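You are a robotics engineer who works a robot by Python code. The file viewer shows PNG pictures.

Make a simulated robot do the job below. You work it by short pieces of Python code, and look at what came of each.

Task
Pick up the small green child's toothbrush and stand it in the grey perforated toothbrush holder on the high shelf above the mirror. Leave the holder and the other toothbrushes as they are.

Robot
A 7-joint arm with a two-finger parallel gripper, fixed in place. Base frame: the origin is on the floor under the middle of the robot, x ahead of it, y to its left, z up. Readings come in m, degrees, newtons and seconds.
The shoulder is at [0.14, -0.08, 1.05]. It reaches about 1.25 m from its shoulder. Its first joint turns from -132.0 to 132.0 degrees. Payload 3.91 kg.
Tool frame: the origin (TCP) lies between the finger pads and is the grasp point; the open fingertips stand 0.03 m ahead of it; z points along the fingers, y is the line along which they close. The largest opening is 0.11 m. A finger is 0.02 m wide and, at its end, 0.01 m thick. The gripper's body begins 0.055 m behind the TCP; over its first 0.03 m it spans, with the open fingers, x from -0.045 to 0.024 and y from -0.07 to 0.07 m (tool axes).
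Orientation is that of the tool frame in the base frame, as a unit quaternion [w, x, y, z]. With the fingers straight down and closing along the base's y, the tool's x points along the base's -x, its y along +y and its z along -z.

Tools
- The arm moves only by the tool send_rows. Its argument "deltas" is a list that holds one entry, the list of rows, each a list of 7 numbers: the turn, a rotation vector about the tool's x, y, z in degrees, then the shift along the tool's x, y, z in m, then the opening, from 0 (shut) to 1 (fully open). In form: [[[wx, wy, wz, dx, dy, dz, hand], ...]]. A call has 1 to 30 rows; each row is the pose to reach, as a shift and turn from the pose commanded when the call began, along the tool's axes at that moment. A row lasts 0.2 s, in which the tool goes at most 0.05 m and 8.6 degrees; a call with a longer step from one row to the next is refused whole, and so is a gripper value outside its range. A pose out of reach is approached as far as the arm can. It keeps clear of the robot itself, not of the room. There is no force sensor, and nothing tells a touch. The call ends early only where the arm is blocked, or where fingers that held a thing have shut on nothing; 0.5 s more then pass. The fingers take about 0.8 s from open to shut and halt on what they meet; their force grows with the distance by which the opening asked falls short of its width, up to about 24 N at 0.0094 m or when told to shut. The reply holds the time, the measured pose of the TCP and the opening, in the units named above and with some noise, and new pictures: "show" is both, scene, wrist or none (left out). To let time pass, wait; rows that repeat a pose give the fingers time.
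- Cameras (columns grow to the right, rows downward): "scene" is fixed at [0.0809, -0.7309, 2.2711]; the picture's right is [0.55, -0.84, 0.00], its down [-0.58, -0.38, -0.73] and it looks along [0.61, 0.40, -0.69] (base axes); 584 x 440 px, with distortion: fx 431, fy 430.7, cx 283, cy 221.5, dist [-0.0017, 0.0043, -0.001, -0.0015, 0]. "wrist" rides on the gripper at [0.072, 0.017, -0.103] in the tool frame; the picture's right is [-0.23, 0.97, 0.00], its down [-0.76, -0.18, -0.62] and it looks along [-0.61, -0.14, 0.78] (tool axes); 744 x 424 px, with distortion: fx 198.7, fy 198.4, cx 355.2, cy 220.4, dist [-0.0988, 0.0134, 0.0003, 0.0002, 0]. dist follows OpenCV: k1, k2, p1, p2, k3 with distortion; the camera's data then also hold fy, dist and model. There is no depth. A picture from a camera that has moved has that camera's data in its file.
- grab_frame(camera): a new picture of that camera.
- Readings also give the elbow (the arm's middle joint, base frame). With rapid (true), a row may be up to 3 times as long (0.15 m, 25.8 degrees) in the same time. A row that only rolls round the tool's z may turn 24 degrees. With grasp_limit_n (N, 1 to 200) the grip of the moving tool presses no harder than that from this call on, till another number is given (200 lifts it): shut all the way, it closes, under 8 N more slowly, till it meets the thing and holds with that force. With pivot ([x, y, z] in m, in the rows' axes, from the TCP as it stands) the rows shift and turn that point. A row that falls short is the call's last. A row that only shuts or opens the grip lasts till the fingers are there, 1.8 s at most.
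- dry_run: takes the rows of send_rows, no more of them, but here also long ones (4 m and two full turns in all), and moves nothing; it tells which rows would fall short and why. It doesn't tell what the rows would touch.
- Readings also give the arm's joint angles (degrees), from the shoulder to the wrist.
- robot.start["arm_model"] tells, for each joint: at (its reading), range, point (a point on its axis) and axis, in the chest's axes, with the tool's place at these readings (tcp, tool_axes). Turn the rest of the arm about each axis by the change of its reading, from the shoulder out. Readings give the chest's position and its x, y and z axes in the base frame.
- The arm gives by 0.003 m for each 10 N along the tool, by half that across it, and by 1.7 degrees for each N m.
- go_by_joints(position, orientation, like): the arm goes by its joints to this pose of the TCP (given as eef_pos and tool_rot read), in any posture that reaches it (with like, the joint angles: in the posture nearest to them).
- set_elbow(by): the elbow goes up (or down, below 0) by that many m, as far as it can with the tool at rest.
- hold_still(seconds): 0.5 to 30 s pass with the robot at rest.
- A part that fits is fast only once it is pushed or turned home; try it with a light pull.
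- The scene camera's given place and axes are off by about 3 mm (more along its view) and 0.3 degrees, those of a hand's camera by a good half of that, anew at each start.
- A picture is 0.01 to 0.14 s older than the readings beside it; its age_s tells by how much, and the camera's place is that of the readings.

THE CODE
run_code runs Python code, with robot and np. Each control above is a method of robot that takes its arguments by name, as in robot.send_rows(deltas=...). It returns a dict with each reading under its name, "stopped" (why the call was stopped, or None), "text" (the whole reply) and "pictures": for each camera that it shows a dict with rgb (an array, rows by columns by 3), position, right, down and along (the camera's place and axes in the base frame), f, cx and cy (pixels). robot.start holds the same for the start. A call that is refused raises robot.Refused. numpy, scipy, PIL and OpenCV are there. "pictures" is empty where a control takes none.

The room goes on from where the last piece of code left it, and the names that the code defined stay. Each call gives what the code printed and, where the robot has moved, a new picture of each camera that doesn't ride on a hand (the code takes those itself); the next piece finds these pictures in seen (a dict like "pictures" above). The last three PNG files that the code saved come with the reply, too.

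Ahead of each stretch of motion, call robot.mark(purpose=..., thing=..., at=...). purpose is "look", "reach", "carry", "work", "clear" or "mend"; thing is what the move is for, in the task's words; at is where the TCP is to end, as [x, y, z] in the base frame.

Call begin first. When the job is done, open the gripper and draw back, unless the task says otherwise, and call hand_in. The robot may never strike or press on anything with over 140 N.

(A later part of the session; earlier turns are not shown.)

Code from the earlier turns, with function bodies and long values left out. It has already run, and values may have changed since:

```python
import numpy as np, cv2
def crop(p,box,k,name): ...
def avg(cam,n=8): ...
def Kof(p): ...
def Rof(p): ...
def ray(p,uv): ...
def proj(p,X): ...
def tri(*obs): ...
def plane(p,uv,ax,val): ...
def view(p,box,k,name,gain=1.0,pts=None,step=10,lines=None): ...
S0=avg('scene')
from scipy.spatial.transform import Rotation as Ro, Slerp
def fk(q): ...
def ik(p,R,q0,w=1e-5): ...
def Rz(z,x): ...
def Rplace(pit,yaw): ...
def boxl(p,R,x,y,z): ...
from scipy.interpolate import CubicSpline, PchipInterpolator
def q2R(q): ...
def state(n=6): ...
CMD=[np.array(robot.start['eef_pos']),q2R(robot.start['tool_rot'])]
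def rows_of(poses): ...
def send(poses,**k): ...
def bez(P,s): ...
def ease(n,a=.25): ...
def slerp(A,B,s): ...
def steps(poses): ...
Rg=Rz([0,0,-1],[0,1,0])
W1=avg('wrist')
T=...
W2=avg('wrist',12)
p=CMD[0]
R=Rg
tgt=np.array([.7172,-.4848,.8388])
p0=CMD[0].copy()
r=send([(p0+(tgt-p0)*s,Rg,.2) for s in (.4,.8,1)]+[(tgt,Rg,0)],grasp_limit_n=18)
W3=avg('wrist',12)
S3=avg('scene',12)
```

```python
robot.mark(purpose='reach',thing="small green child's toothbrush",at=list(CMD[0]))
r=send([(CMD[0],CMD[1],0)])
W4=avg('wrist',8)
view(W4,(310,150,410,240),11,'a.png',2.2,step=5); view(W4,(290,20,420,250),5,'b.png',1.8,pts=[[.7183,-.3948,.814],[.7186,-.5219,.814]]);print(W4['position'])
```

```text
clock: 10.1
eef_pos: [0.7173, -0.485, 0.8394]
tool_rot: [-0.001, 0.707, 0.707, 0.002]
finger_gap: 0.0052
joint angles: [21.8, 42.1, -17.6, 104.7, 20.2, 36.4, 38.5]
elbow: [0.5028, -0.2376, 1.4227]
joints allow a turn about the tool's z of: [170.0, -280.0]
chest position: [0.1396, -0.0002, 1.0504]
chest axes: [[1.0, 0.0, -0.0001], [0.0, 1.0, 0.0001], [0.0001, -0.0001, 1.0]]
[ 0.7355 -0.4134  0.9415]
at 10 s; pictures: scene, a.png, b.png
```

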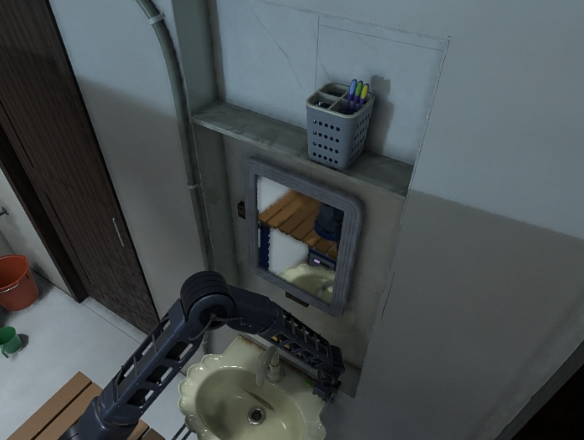

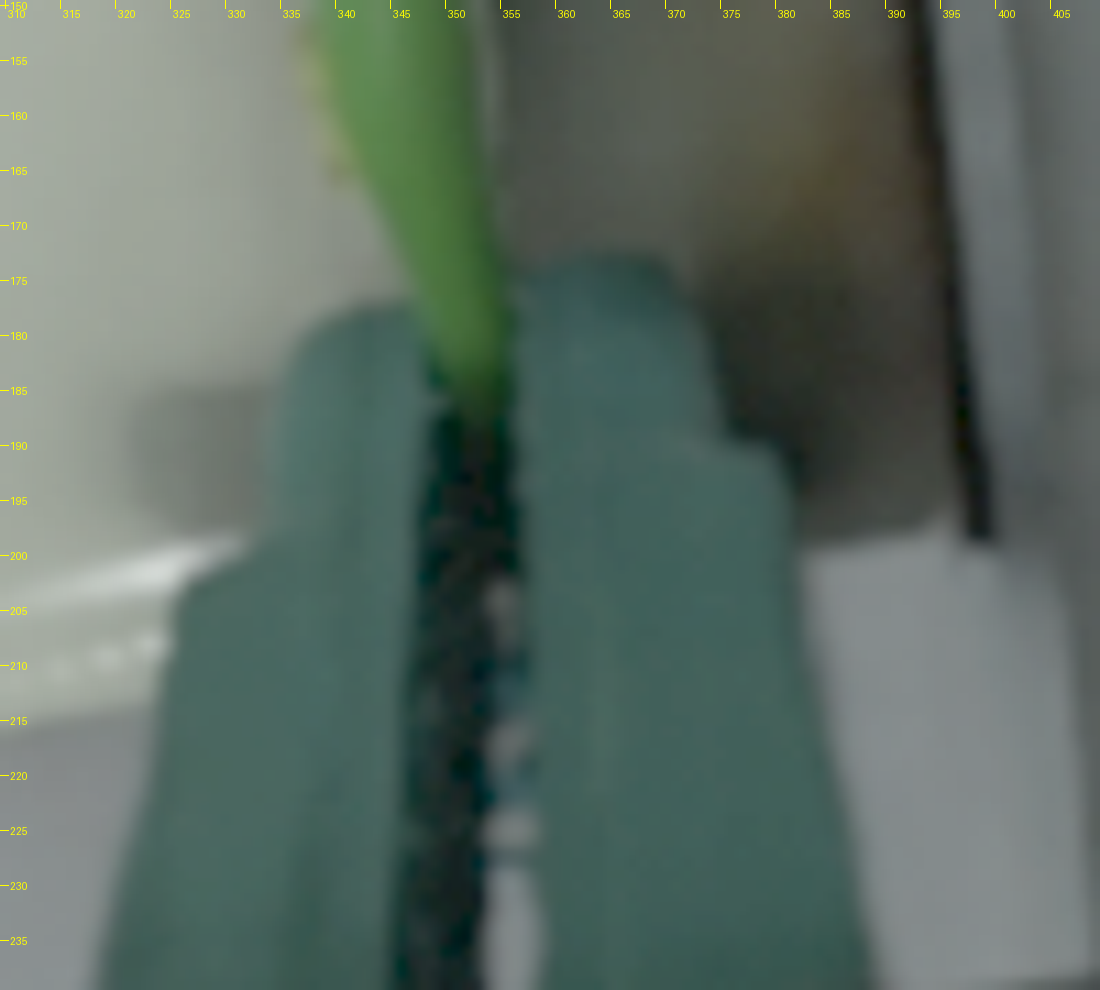

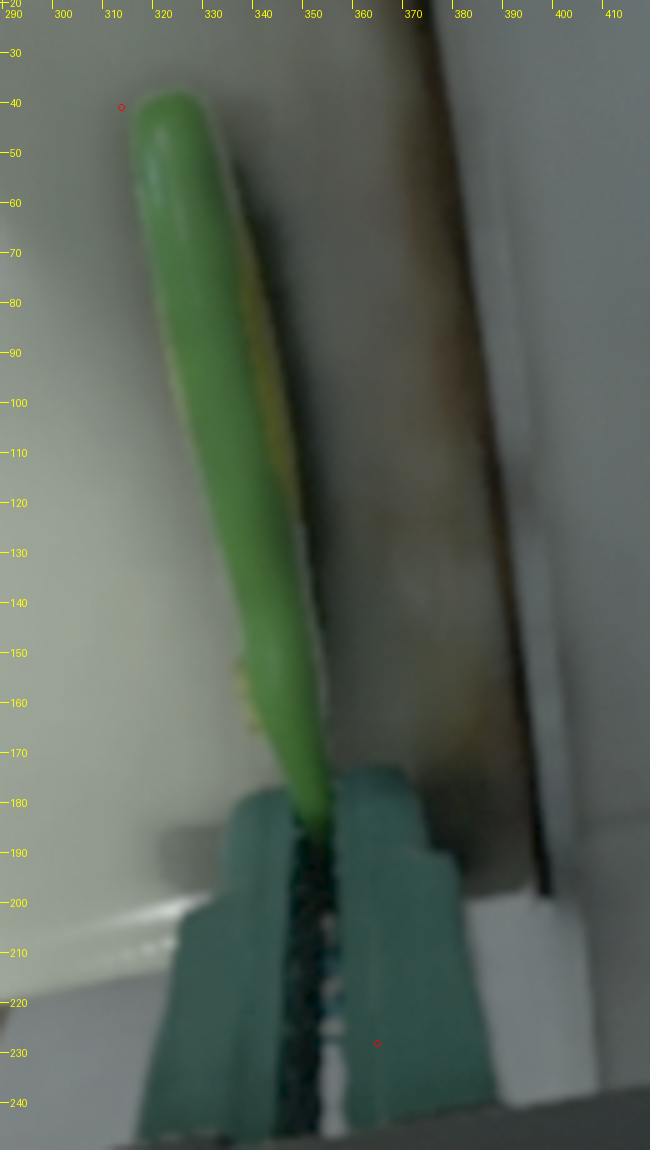

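```python
p0=CMD[0].copy(); tgt=np.array([.705,-.485,.915])
robot.mark(purpose='carry',thing="small green child's toothbrush",at=list(tgt))
r=send([(bez([p0,p0+[0,0,.04],tgt],s),Rg,0) for s in ease(5,.35)])
W5=avg('wrist',8)
view(W5,(0,0,744,424),2,'a.png',1.4,step=50); view(W5,(290,20,420,250),5,'b.png',1.8)
```

```text
clock: 11.7
eef_pos: [0.7064, -0.4858, 0.9137]
tool_rot: [-0.002, 0.707, 0.707, 0.001]
finger_gap: 0.0052
joint angles: [20.2, 35.8, -20.2, 105.7, 17.8, 41.8, 39.7]
elbow: [0.4647, -0.2152, 1.4665]
joints allow a turn about the tool's z of: [170.0, -280.0]
chest position: [0.1396, -0.0002, 1.0504]
chest axes: [[1.0, 0.0, -0.0001], [0.0, 1.0, 0.0001], [0.0001, -0.0001, 1.0]]
at 12 s; pictures: scene, a.png, b.png
```

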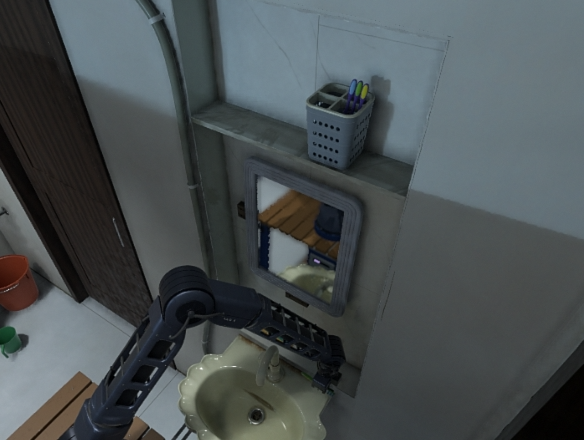

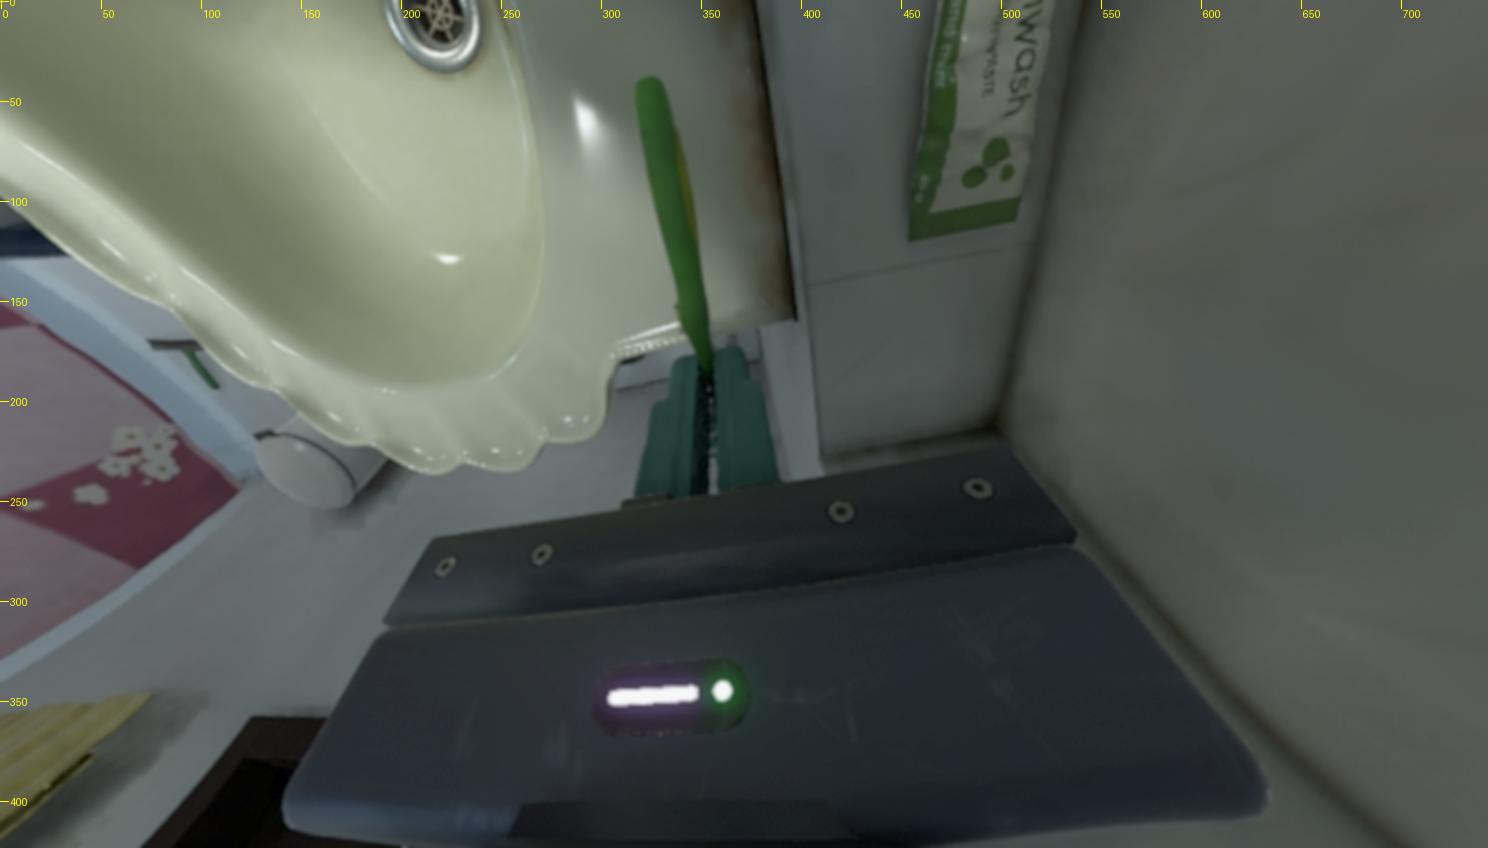

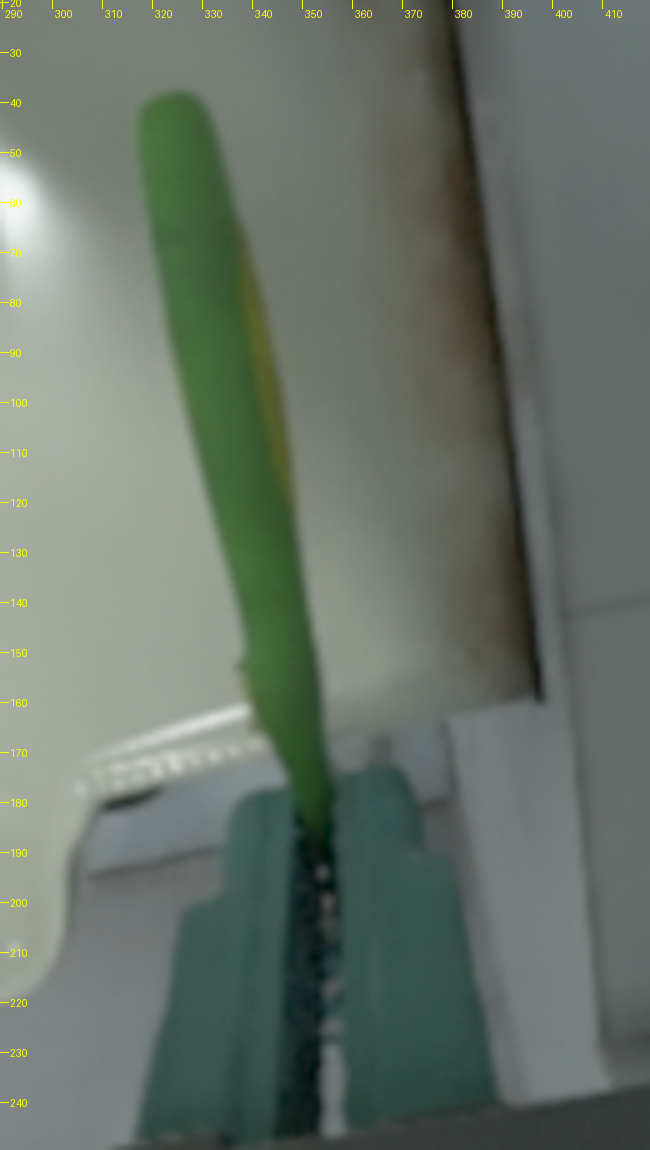

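```python
TAIL=np.array([.0905,.005,.025]);HEAD=np.array([-.037,-.001,.026]);GP=np.array([0,0,.025])
Rp=Rplace(-10,-15); pre=np.array([.715,-.345,1.968])-Rp@GP
p0=CMD[0].copy()
ss=np.linspace(0,1,400);C=np.array([bez([p0,[.66,-.48,1.25],[.61,-.35,1.80],pre],s) for s in ss]);L=np.r_[0,np.cumsum(np.linalg.norm(np.diff(C,axis=0),axis=1))]
path=[]
for s in ease(30,.2):
    p=np.array([np.interp(s*L[-1],L,C[:,i]) for i in range(3)]); path.append((p,slerp(Rg,Rp,np.clip((s-.06)/.94,0,1)),0))
print(steps(path))
body=[TAIL,HEAD,[.095,.04,-.09],[.095,-.01,-.09]]+[[a,b,c] for a in(-.045,.024) for b in(-.07,.07) for c in(-.055,-.12)]
q=np.array(r['joint angles'])
for p,R,g in path[::2]+path[-1:]:
    q,e=ik(p,R,q); B=p+np.array(body)@R.T
    print(p,'maxx',B[:,0].max().round(3),'tail',B[0].round(3),q.round(0))
print(robot.dry_run(deltas=[rows_of(path)])['text'])
```

```text
(np.float64(0.044477545079855484), np.float64(5.260548579937587))
[ 0.7045 -0.4849  0.9188] maxx 0.774 tail [ 0.709 -0.394  0.894] [ 20.  35. -20. 106.  18.  42.  40.]
[ 0.7006 -0.4841  0.9484] maxx 0.771 tail [ 0.706 -0.394  0.923] [ 19.  33. -21. 106.  16.  44.  41.]
[ 0.6932 -0.481   1.0074] maxx 0.762 tail [ 0.697 -0.392  0.979] [ 18.  28. -23. 107.  14.  45.  41.]
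[ 0.6834 -0.4738  1.0919] maxx 0.749 tail [ 0.683 -0.388  1.052] [ 14.  19. -25. 109.   8.  42.  41.]
[ 0.6741 -0.4638  1.1798] maxx 0.734 tail [ 0.671 -0.384  1.129] [ 11.  10. -26. 110.   0.  40.  43.]
[ 0.666  -0.452   1.2676] maxx 0.718 tail [ 0.662 -0.38   1.207] [  9.   2. -25. 110.  -7.  38.  45.]
[ 0.6591 -0.4388  1.3552] maxx 0.702 tail [ 0.656 -0.376  1.286] [  9.  -4. -23. 108. -14.  37.  45.]
[ 0.6536 -0.4245  1.4429] maxx 0.685 tail [ 0.653 -0.371  1.366] [  8.  -9. -21. 105. -18.  36.  43.]
[ 0.6498 -0.4095  1.5305] maxx 0.674 tail [ 0.653 -0.366  1.447] [  7. -12. -19. 101. -19.  34.  39.]
[ 0.648 -0.394  1.618] maxx 0.673 tail [ 0.657 -0.361  1.53 ] [  4. -14. -20.  96. -20.  32.  34.]
[ 0.649  -0.3784  1.7056] maxx 0.674 tail [ 0.665 -0.356  1.616] [  0. -15. -22.  89. -18.  30.  26.]
[ 0.654  -0.363   1.7931] maxx 0.678 tail [ 0.677 -0.351  1.703] [ -6. -13. -26.  80. -14.  28.  17.]
[ 0.6649 -0.3493  1.8764] maxx 0.696 tail [ 0.696 -0.346  1.788] [-15. -10. -34.  69.  -4.  27.   4.]
[ 0.679  -0.3415  1.9332] maxx 0.716 tail [ 0.716 -0.344  1.847] [-21.  -5. -44.  60.  12.  28. -12.]
[ 0.6897 -0.3389  1.9604] maxx 0.73 tail [ 0.73  -0.344  1.875] [-20.  -1. -48.  54.  27.  30. -22.]
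[ 0.6912 -0.3386  1.9637] maxx 0.731 tail [ 0.731 -0.344  1.879] [-19.  -1. -49.  53.  29.  30. -23.]
every row is in reach
at 12 s; pictures: scene
```

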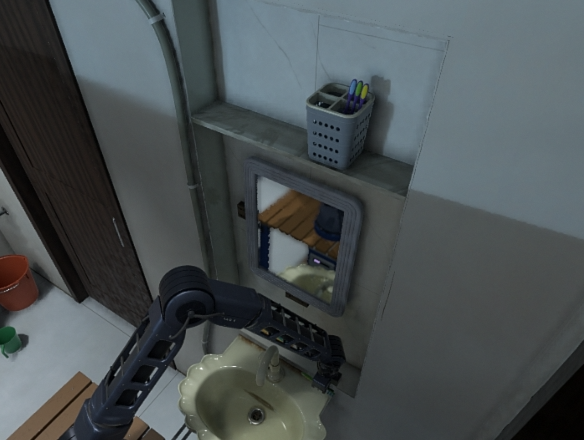

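```python
robot.mark(purpose='carry',thing="small green child's toothbrush",at=list(pre))
r=send(path)
W6=avg('wrist',10);S6=avg('scene',10)
view(W6,(0,0,744,424),2,'a.png',1.3,step=50); view(S6,(220,20,400,180),7,'b.png',1.5,pts=[CMD[0]+CMD[1]@v for v in (TAIL,HEAD,GP)]); view(W6,(220,0,420,130),7,'c.png',1.6)
```

```text
clock: 18.2
eef_pos: [0.6917, -0.3418, 1.9653]
tool_rot: [0.758, 0.086, 0.639, -0.1]
finger_gap: 0.0052
joint angles: [-28.3, 0.1, -58.9, 52.3, 30.5, 31.2, -23.8]
elbow: [0.1772, -0.1022, 1.588]
joints allow a turn about the tool's z of: [190.0, -140.0]
chest position: [0.1395, -0.0001, 1.0504]
chest axes: [[1.0, 0.0, 0.0], [0.0, 1.0, 0.0], [0.0, 0.0, 1.0]]
at 18 s; pictures: scene, a.png, b.png, c.png
```

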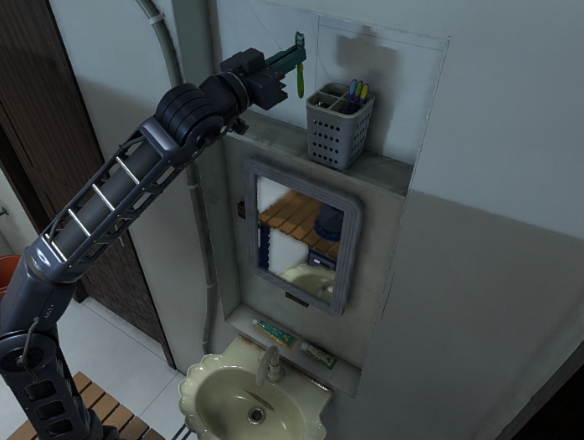

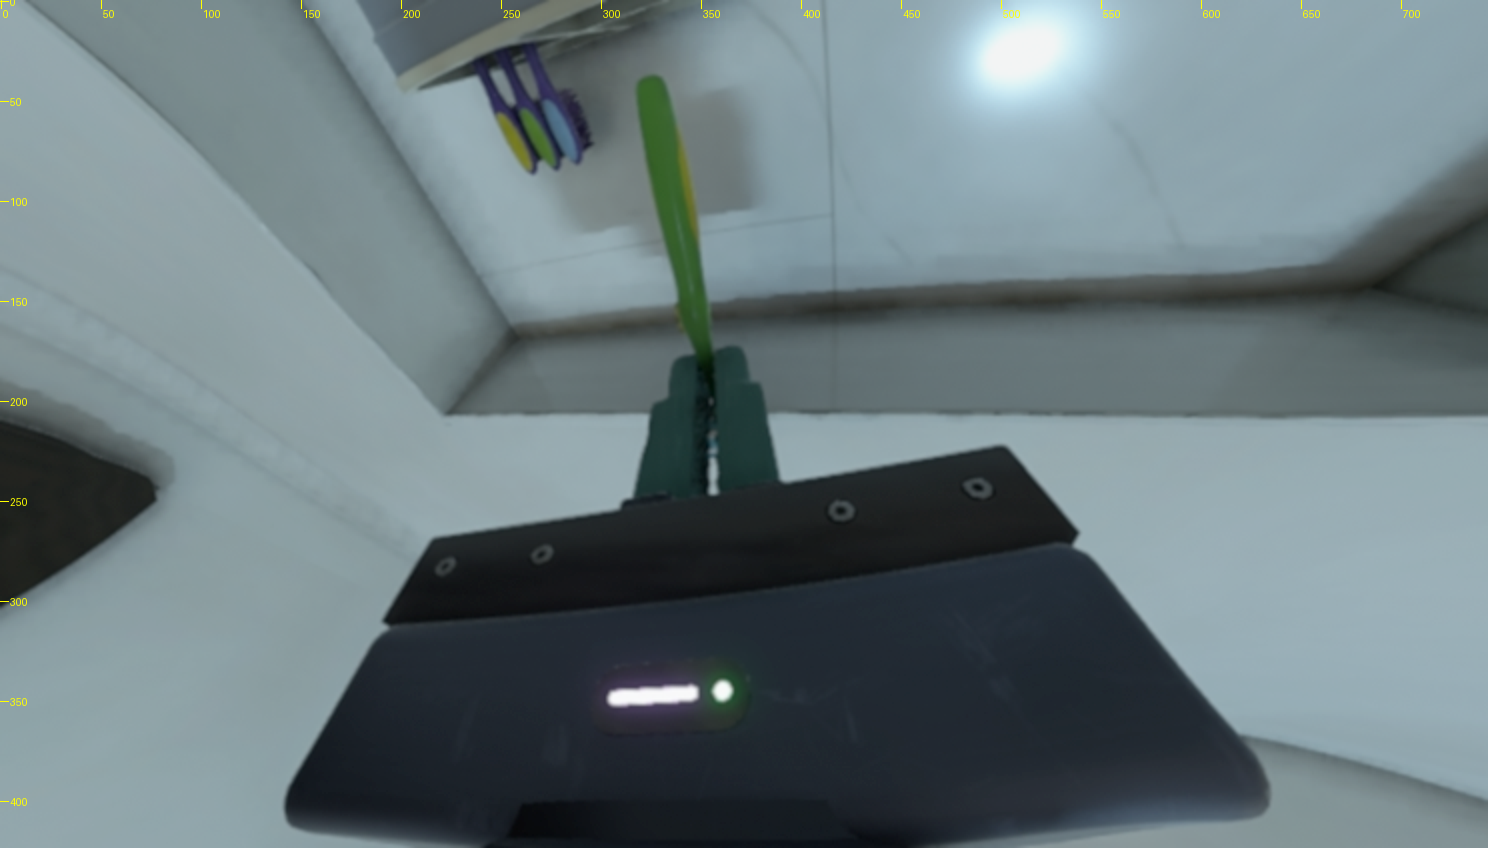

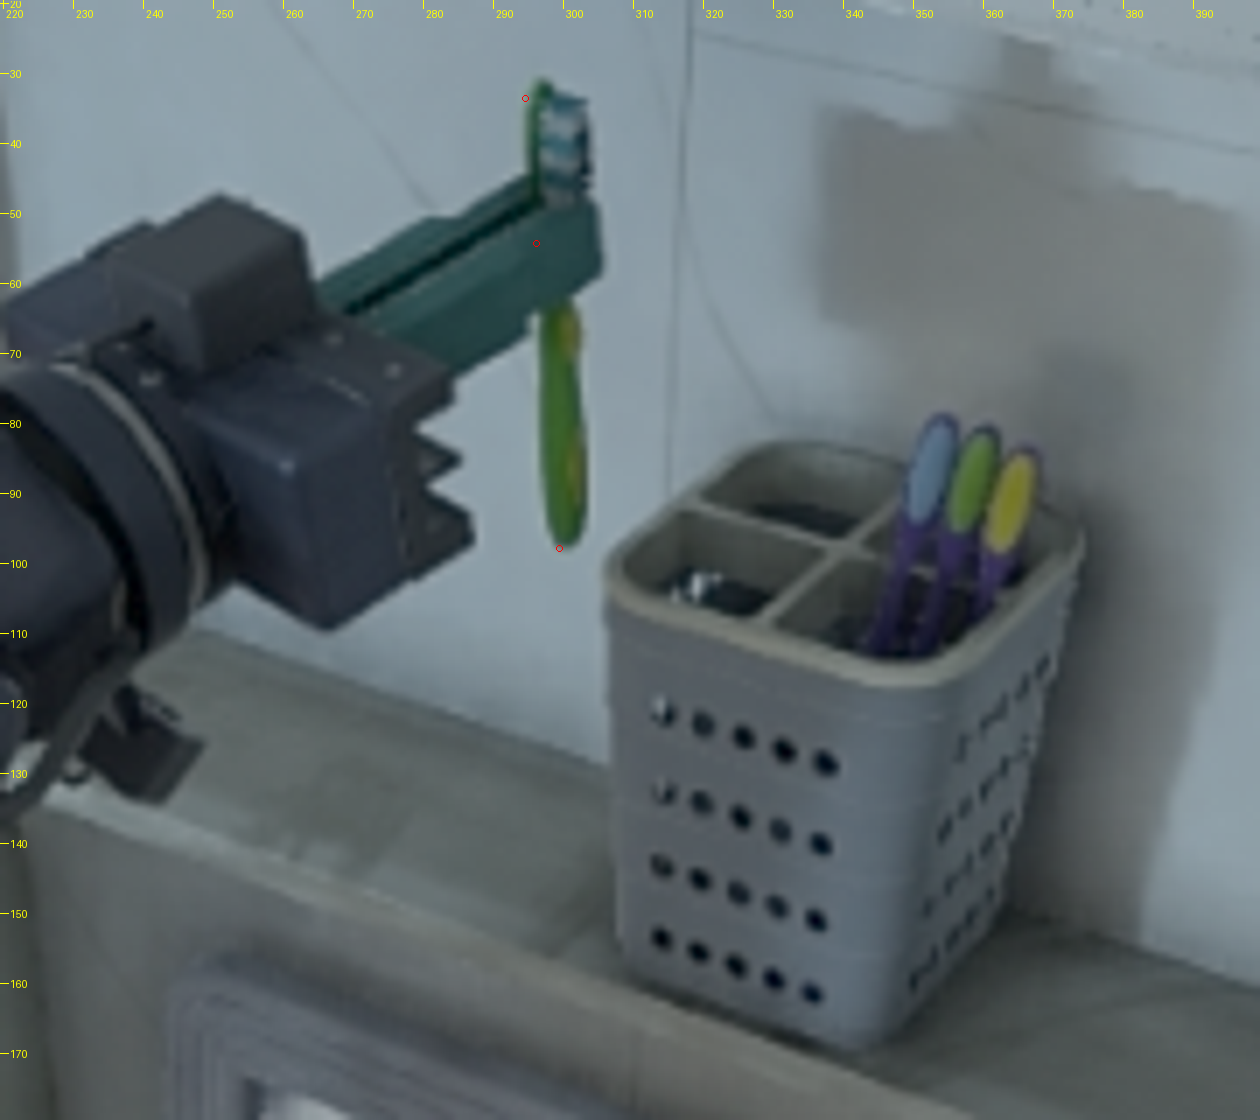

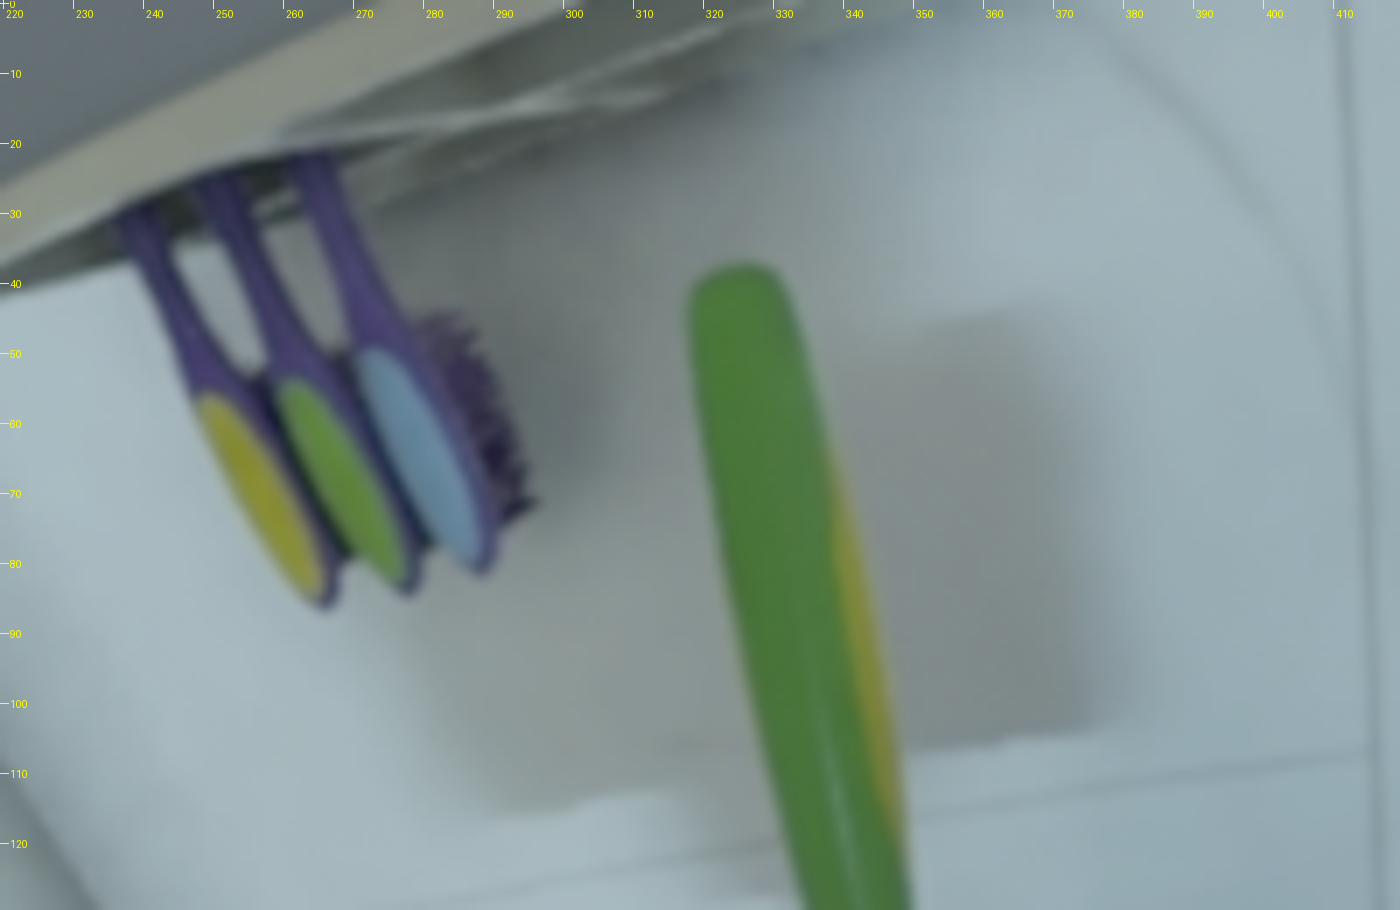

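```python
print(r['eef_pos'],CMD[0],W6['position'],CMD[0]+CMD[1]@np.array([.072,.017,-.103]),np.degrees(Ro.from_matrix(CMD[1].T@q2R(r['tool_rot'])).as_rotvec()))
U={'cross':((340.3,97.5),(294,14.3)),'front div':((327.3,108.7),(256,18.5)),'blue':((354.5,78.5),(288.7,82)),'green':((360.5,80),(278.2,84.8)),'yel':((366.3,83),(266.3,86.8)),
'blue b':((350.3,94.3),(272,49)),'yel b':((362.3,98.3),(249,55.7)),'tail':((300.5,97.7),(324.5,37.5)),'niche TR':((449,39.5),(221.5,206.5)),'tile':((318,24),(416,107))}
for k,(a,b) in U.items(): print(k,*tri((S6,a),(W6,b)))
pm=np.array(r['eef_pos']);Rm=q2R(r['tool_rot'])
X=tri((S6,U['tail'][0]),(W6,U['tail'][1]))[0];print('tail tool',Rm.T@(X-pm))
print(proj(S6,[pm+Rm@v for v in (TAIL,HEAD)]))
view(S6,(250,20,330,110),12,'b.png',1.5,pts=[pm+Rm@v for v in (TAIL,HEAD,GP)],lines=boxl(pm,Rm,(-.01,.01),(-.0126,-.0026),(0,.03)),step=5)
```

```text
[0.6917, -0.3418, 1.9653] [ 0.6912 -0.3386  1.9637] [ 0.61   -0.3011  1.8757] [ 0.6097 -0.2992  1.8749] [0.1782 0.2817 0.1188]
cross [ 0.8083 -0.3933  1.8602] [array([0., 0.]), array([0., 0.])]
front div [ 0.7549 -0.3933  1.8597] [array([0. , 0.2]), array([0.6, 0.6])]
blue [ 0.807  -0.4197  1.9065] [array([0.1, 0.4]), array([0.6, 0.5])]
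green [ 0.8072 -0.4321  1.9065] [array([0.1, 0.4]), array([0.7, 0.6])]
yel [ 0.8054 -0.4451  1.9048] [array([0.1, 0.3]), array([0.6, 0.4])]
blue b [ 0.799  -0.4182  1.8774] [array([0.1, 0.3]), array([0.6, 0.5])]
yel b [ 0.7995 -0.4436  1.876 ] [array([0. , 0.3]), array([0.6, 0.5])]
tail [ 0.7327 -0.3459  1.8791] [array([0., 0.]), array([0.1, 0.1])]
niche TR [ 0.7582 -0.5837  2.0273] [array([0.2, 0.9]), array([0.9, 0.4])]
tile [ 0.8623 -0.305   1.9686] [array([0.2, 0.2]), array([0.3, 0.2])]
tail tool [0.0918 0.0065 0.0255]
[[300.8015  97.5376]
 [296.5395  32.8526]]
at 18 s; pictures: b.png
```

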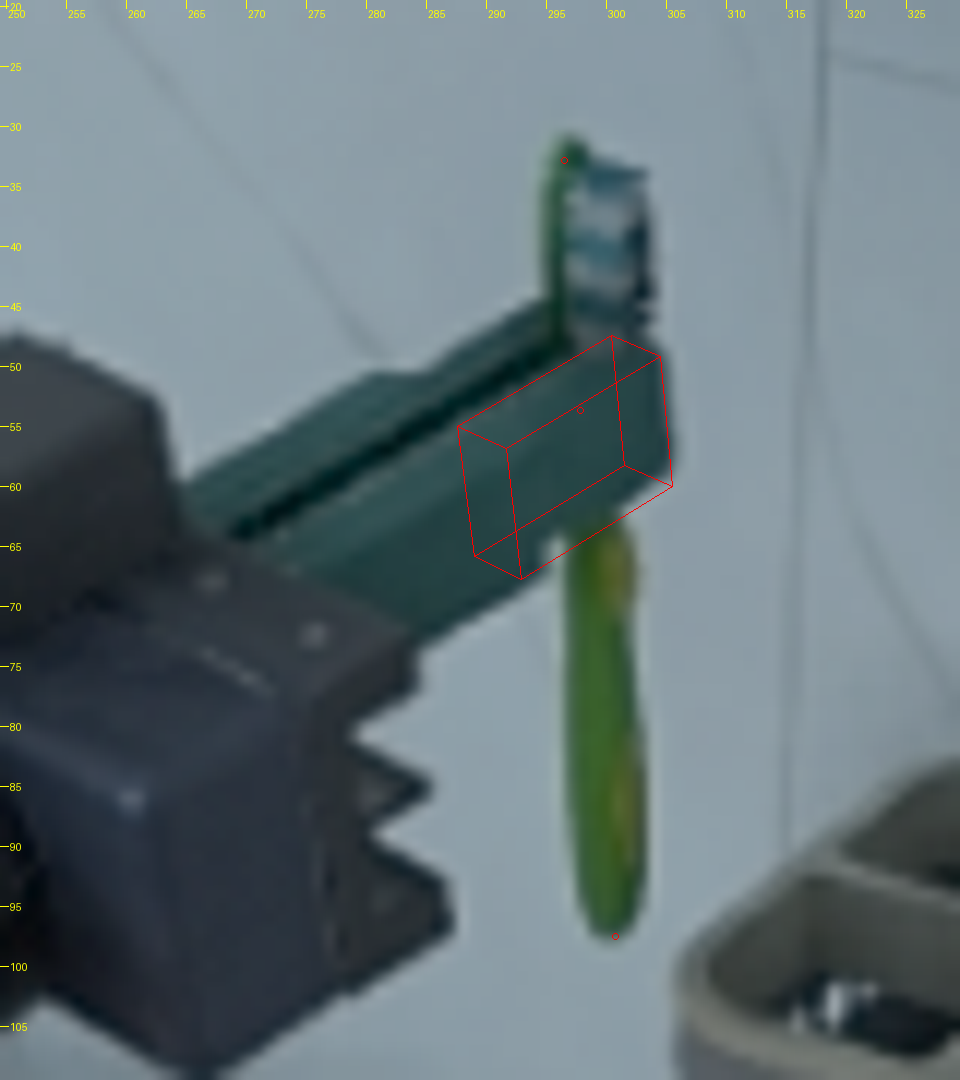

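```python
CMD[0]=np.array([.6916,-.3411,1.9649]);CMD[1]=Rm.copy()
TAIL=np.array([.0915,.006,.0255]);HEAD=np.array([-.039,-.001,.026])
def pose_tail(t,pit,yaw):
    R=Rplace(pit,yaw);return np.array(t)-R@TAIL,R
t0=CMD[0]+CMD[1]@TAIL
Rf=Rplace(11,-3);Gf=np.array([.835,-.367,1.876]);pf=Gf-Rf@GP;tf=pf+Rf@TAIL;print(t0,tf,pf)
keys=np.array([[0,*t0,-10,-15],[5,.80,-.360,1.877,-11,-8],[8,.833,-.366,1.872,-11,-4],[10,.836,-.366,1.858,-9,-3],[14,.833,-.362,1.818,1,-3],[19,*tf,11,-3]])
sp=CubicSpline(keys[:,0],keys[:,1:],bc_type='clamped')
path=[(*pose_tail(v[:3],v[3],v[4]),0) for v in sp(np.arange(1,20))]
print(steps(path)); q=np.array(r['joint angles'])
for p,R,g in path:
    q,e=ik(p,R,q);t=p+R@TAIL;G=p+R@GP;c=t+(G-t)*(1.853-t[2])/(G[2]-t[2])
    print('tail',t.round(3),'G',G.round(3),'cross',c[:2].round(3),'body',(p+R@[.024,0,-.055]).round(3),'cam',(p+R@[.092,.017,-.085]).round(3),q[3].round(0),round(e,4))
print(robot.dry_run(deltas=[rows_of(path)])['text'])
sq=[[.811,-.391,1.86],[.858,-.391,1.86],[.858,-.344,1.86],[.811,-.344,1.86],[.811,-.391,1.86]]
out=[[.751,-.45,1.861],[.865,-.45,1.861],[.865,-.337,1.861],[.751,-.337,1.861],[.751,-.45,1.861]]
view(S6,(285,65,385,135),12,'a.png',1.6,pts=[p+R@TAIL for p,R,g in path],lines=[sq,out],step=5)
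```

```text
[ 0.7324 -0.3457  1.879 ] [ 0.8184 -0.3601  1.7861] [ 0.8105 -0.3657  1.8808]
(np.float64(0.018368234055496493), np.float64(2.943090310103039))
tail [ 0.737 -0.347  1.879] G [ 0.719 -0.348  1.969] cross [ 0.742 -0.346] body [ 0.647 -0.33   1.931] cam [ 0.634 -0.309  1.859] 52.0 0.0
tail [ 0.748 -0.349  1.878] G [ 0.731 -0.351  1.968] cross [ 0.753 -0.349] body [ 0.658 -0.334  1.931] cam [ 0.645 -0.313  1.858] 51.0 0.0
tail [ 0.764 -0.353  1.878] G [ 0.746 -0.355  1.968] cross [ 0.769 -0.352] body [ 0.674 -0.34   1.93 ] cam [ 0.66  -0.32   1.857] 49.0 0.0
tail [ 0.782 -0.356  1.877] G [ 0.764 -0.359  1.967] cross [ 0.787 -0.356] body [ 0.691 -0.347  1.929] cam [ 0.677 -0.327  1.856] 46.0 0.0
tail [ 0.8   -0.36   1.877] G [ 0.781 -0.363  1.967] cross [ 0.805 -0.359] body [ 0.708 -0.353  1.928] cam [ 0.694 -0.334  1.855] 43.0 0.0
tail [ 0.815 -0.363  1.877] G [ 0.796 -0.367  1.966] cross [ 0.82  -0.362] body [ 0.723 -0.359  1.927] cam [ 0.708 -0.34   1.855] 40.0 0.0
tail [ 0.826 -0.365  1.875] G [ 0.807 -0.369  1.965] cross [ 0.831 -0.364] body [ 0.734 -0.363  1.926] cam [ 0.719 -0.344  1.853] 38.0 0.0
tail [ 0.833 -0.366  1.872] G [ 0.815 -0.371  1.962] cross [ 0.837 -0.365] body [ 0.741 -0.366  1.923] cam [ 0.726 -0.347  1.85 ] 37.0 0.0
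tail [ 0.836 -0.366  1.866] G [ 0.819 -0.371  1.956] cross [ 0.838 -0.366] body [ 0.744 -0.367  1.918] cam [ 0.728 -0.349  1.846] 37.0 0.0
tail [ 0.836 -0.366  1.858] G [ 0.821 -0.371  1.948] cross [ 0.837 -0.366] body [ 0.746 -0.367  1.912] cam [ 0.728 -0.349  1.84 ] 37.0 0.0
tail [ 0.836 -0.365  1.849] G [ 0.824 -0.371  1.939] cross [ 0.835 -0.365] body [ 0.748 -0.367  1.906] cam [ 0.727 -0.349  1.835] 38.0 0.0
tail [ 0.836 -0.364  1.839] G [ 0.828 -0.37   1.93 ] cross [ 0.834 -0.365] body [ 0.75  -0.366  1.899] cam [ 0.726 -0.348  1.829] 37.0 0.0
tail [ 0.835 -0.363  1.828] G [ 0.831 -0.369  1.92 ] cross [ 0.834 -0.365] body [ 0.752 -0.365  1.893] cam [ 0.725 -0.346  1.824] 36.0 0.0
tail [ 0.833 -0.362  1.818] G [ 0.834 -0.368  1.909] cross [ 0.833 -0.364] body [ 0.753 -0.364  1.887] cam [ 0.723 -0.345  1.819] 35.0 0.0
tail [ 0.83  -0.361  1.808] G [ 0.835 -0.368  1.9  ] cross [ 0.833 -0.364] body [ 0.754 -0.363  1.881] cam [ 0.72  -0.344  1.815] 34.0 0.0
tail [ 0.826 -0.361  1.799] G [ 0.836 -0.367  1.89 ] cross [ 0.832 -0.365] body [ 0.754 -0.363  1.876] cam [ 0.717 -0.344  1.812] 33.0 0.0
tail [ 0.822 -0.36   1.792] G [ 0.836 -0.367  1.883] cross [ 0.831 -0.365] body [ 0.753 -0.363  1.872] cam [ 0.714 -0.344  1.809] 32.0 0.0
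tail [ 0.819 -0.36   1.788] G [ 0.835 -0.367  1.878] cross [ 0.831 -0.365] body [ 0.752 -0.363  1.869] cam [ 0.711 -0.343  1.807] 31.0 0.0
tail [ 0.818 -0.36   1.786] G [ 0.835 -0.367  1.876] cross [ 0.831 -0.365] body [ 0.752 -0.363  1.868] cam [ 0.711 -0.343  1.807] 31.0 0.0
every row is in reach
at 18 s; pictures: scene, a.png
```

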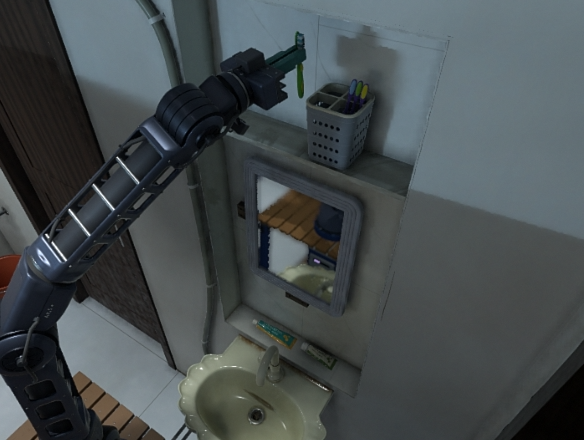

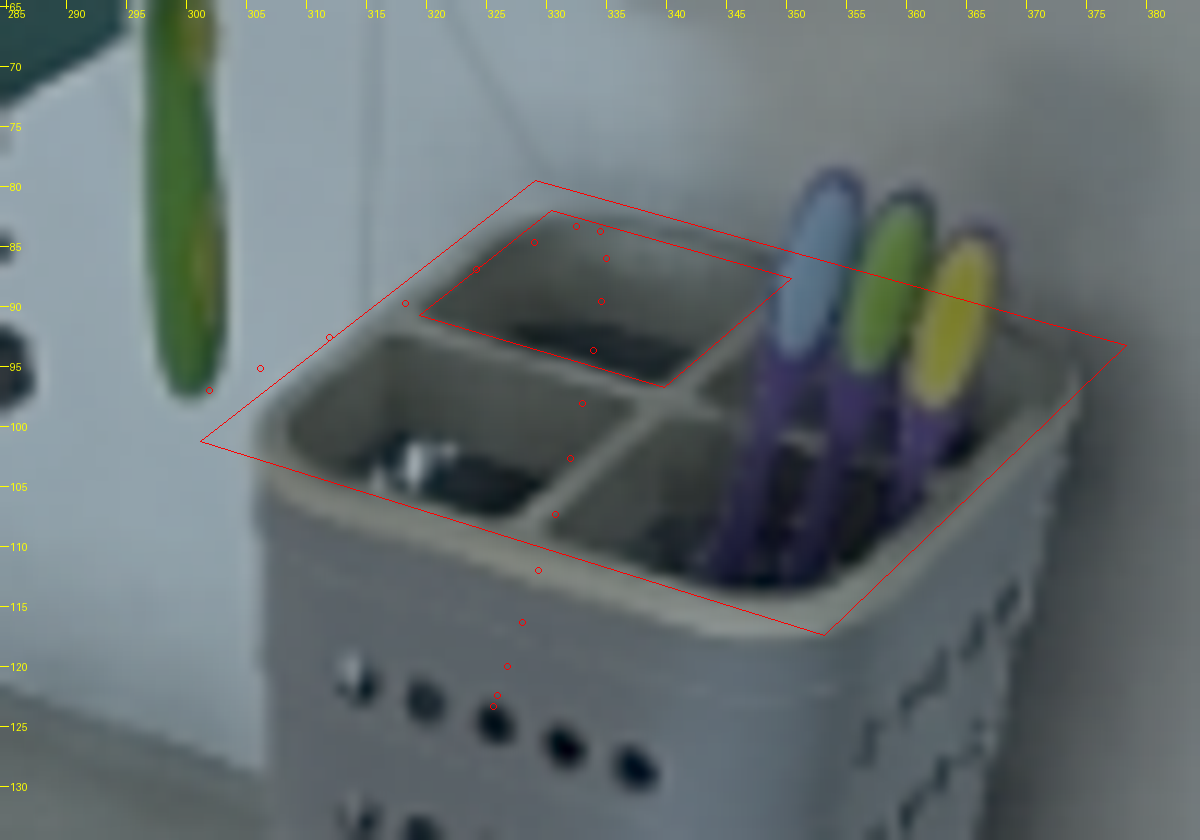

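```python
H=[plane(S0,uv,0,.754) for uv in [(314.3,121.3),(320,123),(325.7,124.8),(331.5,126.7),(337.5,128.7)]];print(np.array(H))
zr=np.mean([h[2] for h in H]);dy=np.array([h[1] for h in H]);dy-=dy.mean()
pts=[[.808+d,-.3933+.053,zr] for d in dy]+[[.808+d,-.3933-.054,zr] for d in dy]
print(proj(S0,pts))
print(S0['rgb'][99:108,314:325,1]);print(S6['rgb'][99:108,314:325,1]);print(S0['rgb'][103,319],S0['rgb'][103,300],S6['rgb'][103,319],S0['rgb'][120,314])
view(S0,(300,80,380,140),14,'a.png',2.0,pts=pts,step=5)
```

```text
[[ 0.754  -0.3669  1.8249]
 [ 0.754  -0.3799  1.8252]
 [ 0.754  -0.3928  1.8254]
 [ 0.754  -0.4058  1.8254]
 [ 0.754  -0.4191  1.8253]]
[[322.3003 101.3298]
 [319.289  103.825 ]
 [316.2487 106.3443]
 [313.1306 108.9277]
 [309.8829 111.6184]
 [368.2143 115.2751]
 [365.4764 118.0186]
 [362.7097 120.7908]
 [359.8698 123.636 ]
 [356.9093 126.602 ]]
[[ 42  41  37  30  32  39  42  46  49  51  53]
 [ 40  38  34  28  30  38  41  43  47  49  51]
 [ 39  35  26  19  15  33  42  38  46  45  48]
 [ 37  25  20  15  27 103  75  60  78  43  43]
 [ 23  19  27  17  40 135  82  39  36  17  16]
 [ 33  29  65  41  57 122  56  17  16  16  15]
 [ 75  70  96  61  36  67  25  13  16  16  16]
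 [116 101  95  85  69  54  35  22  16  13  13]
 [149 140 131 118 104  92  91  78  54  27  19]]
[[ 34  34  30  24  24  28  29  30  33  34  35]
 [ 31  31  28  22  21  25  27  28  31  32  34]
 [ 30  27  21  15  11  28  33  27  33  29  32]
 [ 27  20  16  11  24  97  66  54  70  33  28]
 [ 17  14  23  13  38 126  68  32  32  14  13]
 [ 24  24  59  33  54 114  46  14  14  13  12]
 [ 52  54  83  46  31  63  20  11  13  14  13]
 [ 74  68  72  66  55  47  29  18  13  11  10]
 [ 82  81  79  78  77  76  76  66  46  23  16]]
[123 135 143] [112 132 143] [114 126 133] [107 124 137]
at 18 s; pictures: a.png
```

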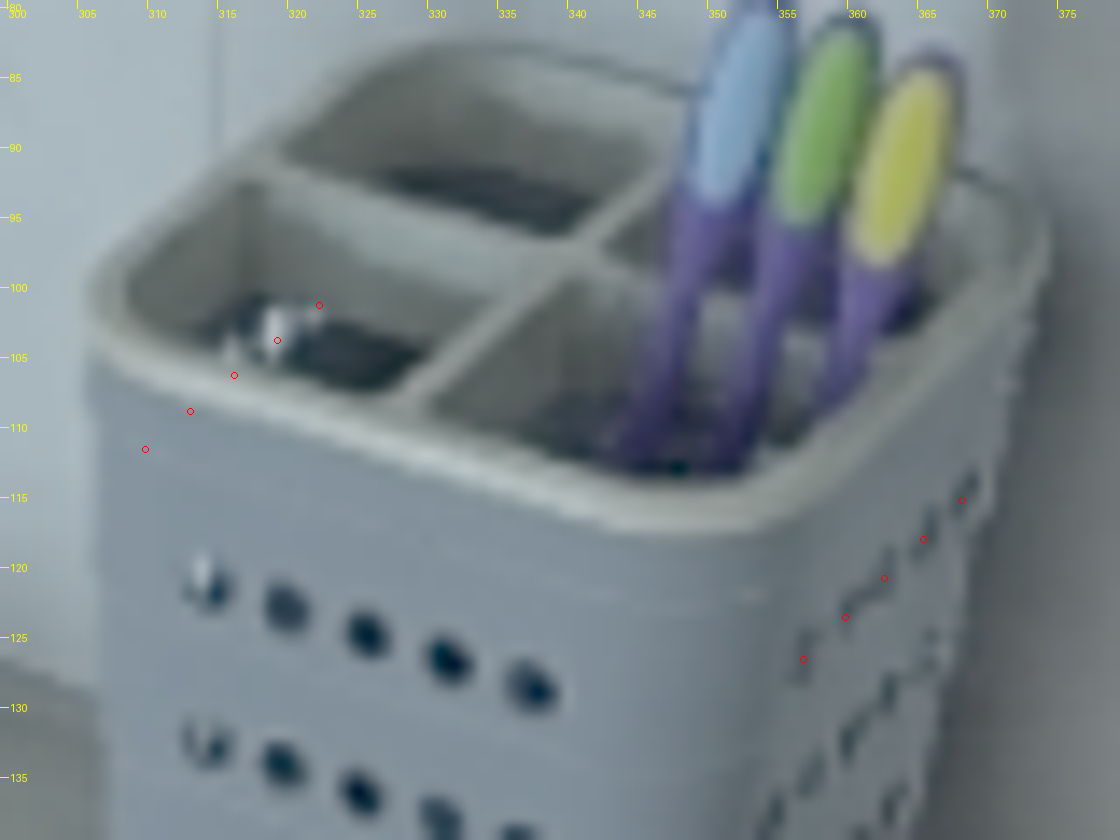

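```python
def pose_tail(t,pit,yaw,roll):
    R=Rplace(pit,yaw)@Ro.from_euler('z',roll,degrees=True).as_matrix();return np.array(t)-R@TAIL,R
Rf=pose_tail([0,0,0],10,-3,-3)[1];Gf=np.array([.790,-.3665,1.8705]);pf=Gf-Rf@GP;tf=pf+Rf@TAIL;print(t0,tf,pf)
keys=np.array([[0,*t0,-9.7,-15,0],[3,.761,-.359,1.877,-8,-11,-1],[6,.782,-.368,1.868,-6,-7,-2],[8,.783,-.368,1.850,-3,-5,-3],[11,.781,-.366,1.816,2.5,-3.5,-3],[16,*tf,10,-3,-3]])
sp=CubicSpline(keys[:,0],keys[:,1:],bc_type='clamped')
path=[(*pose_tail(v[:3],*v[3:]),0) for v in sp(np.arange(1,17))]
print(steps(path)); ok=True
for p,R,g in path:
    t=p+R@TAIL;G=p+R@GP;c=t+(G-t)*(1.853-t[2])/(G[2]-t[2])
    print('tail',t.round(3),'G',G.round(3),'cross',c[:2].round(3))
    if t[2]<1.869: ok&=bool(.775<c[0]<.791 and -.373<c[1]<-.361 and G[2]>1.87)
d=robot.dry_run(deltas=[rows_of(path)])['text'];print(d,ok)
if ok and 'every row is in reach' in d:
    robot.mark(purpose='carry',thing="small green child's toothbrush",at=list(pf))
    r=send(path)
    W7=avg('wrist',8);S7=avg('scene',10);pm=np.array(r['eef_pos']);Rm=q2R(r['tool_rot'])
    view(W7,(0,0,744,424),2,'a.png',1.3,step=50); view(S7,(270,60,390,180),9,'b.png',1.7,pts=[pm+Rm@v for v in (TAIL,HEAD,GP)]); view(W7,(280,120,430,260),7,'c.png',1.7)
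```

```text
[ 0.7324 -0.3457  1.879 ] [ 0.7747 -0.3645  1.7801] [ 0.7654 -0.3652  1.8748]
(np.float64(0.015280457139607658), np.float64(2.090286257718743))
tail [ 0.737 -0.348  1.879] G [ 0.721 -0.35   1.969] cross [ 0.742 -0.347]
tail [ 0.748 -0.353  1.878] G [ 0.733 -0.355  1.968] cross [ 0.753 -0.353]
tail [ 0.761 -0.359  1.877] G [ 0.747 -0.361  1.968] cross [ 0.765 -0.359]
tail [ 0.771 -0.364  1.876] G [ 0.758 -0.365  1.966] cross [ 0.774 -0.363]
tail [ 0.778 -0.366  1.873] G [ 0.766 -0.368  1.964] cross [ 0.781 -0.366]
tail [ 0.782 -0.368  1.868] G [ 0.772 -0.37   1.959] cross [ 0.784 -0.368]
tail [ 0.783 -0.368  1.86 ] G [ 0.775 -0.369  1.951] cross [ 0.784 -0.368]
tail [ 0.783 -0.368  1.85 ] G [ 0.778 -0.369  1.942] cross [ 0.783 -0.368]
tail [ 0.783 -0.367  1.839] G [ 0.78  -0.368  1.931] cross [ 0.782 -0.367]
tail [ 0.782 -0.367  1.827] G [ 0.782 -0.368  1.919] cross [ 0.782 -0.367]
tail [ 0.781 -0.366  1.816] G [ 0.784 -0.367  1.908] cross [ 0.782 -0.367]
tail [ 0.78  -0.365  1.805] G [ 0.786 -0.367  1.896] cross [ 0.783 -0.366]
tail [ 0.778 -0.365  1.795] G [ 0.788 -0.367  1.886] cross [ 0.784 -0.366]
tail [ 0.776 -0.365  1.787] G [ 0.789 -0.367  1.878] cross [ 0.786 -0.366]
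tail [ 0.775 -0.365  1.782] G [ 0.79  -0.367  1.873] cross [ 0.787 -0.366]
tail [ 0.775 -0.364  1.78 ] G [ 0.79  -0.366  1.87 ] cross [ 0.787 -0.366]
every row is in reach True
clock: 22.0
eef_pos: [0.7669, -0.3678, 1.8736]
tool_rot: [0.642, 0.001, 0.766, -0.033]
finger_gap: 0.0051
joint angles: [-4.6, 14.2, -60.1, 43.8, 64.1, 62.0, -39.6]
elbow: [0.2985, -0.1071, 1.5689]
joints allow a turn about the tool's z of: [210.0, -130.0]
chest position: [0.1396, -0.0002, 1.0504]
chest axes: [[1.0, 0.0, -0.0001], [0.0, 1.0, 0.0001], [0.0001, -0.0001, 1.0]]
at 22 s; pictures: scene, a.png, b.png, c.png
```

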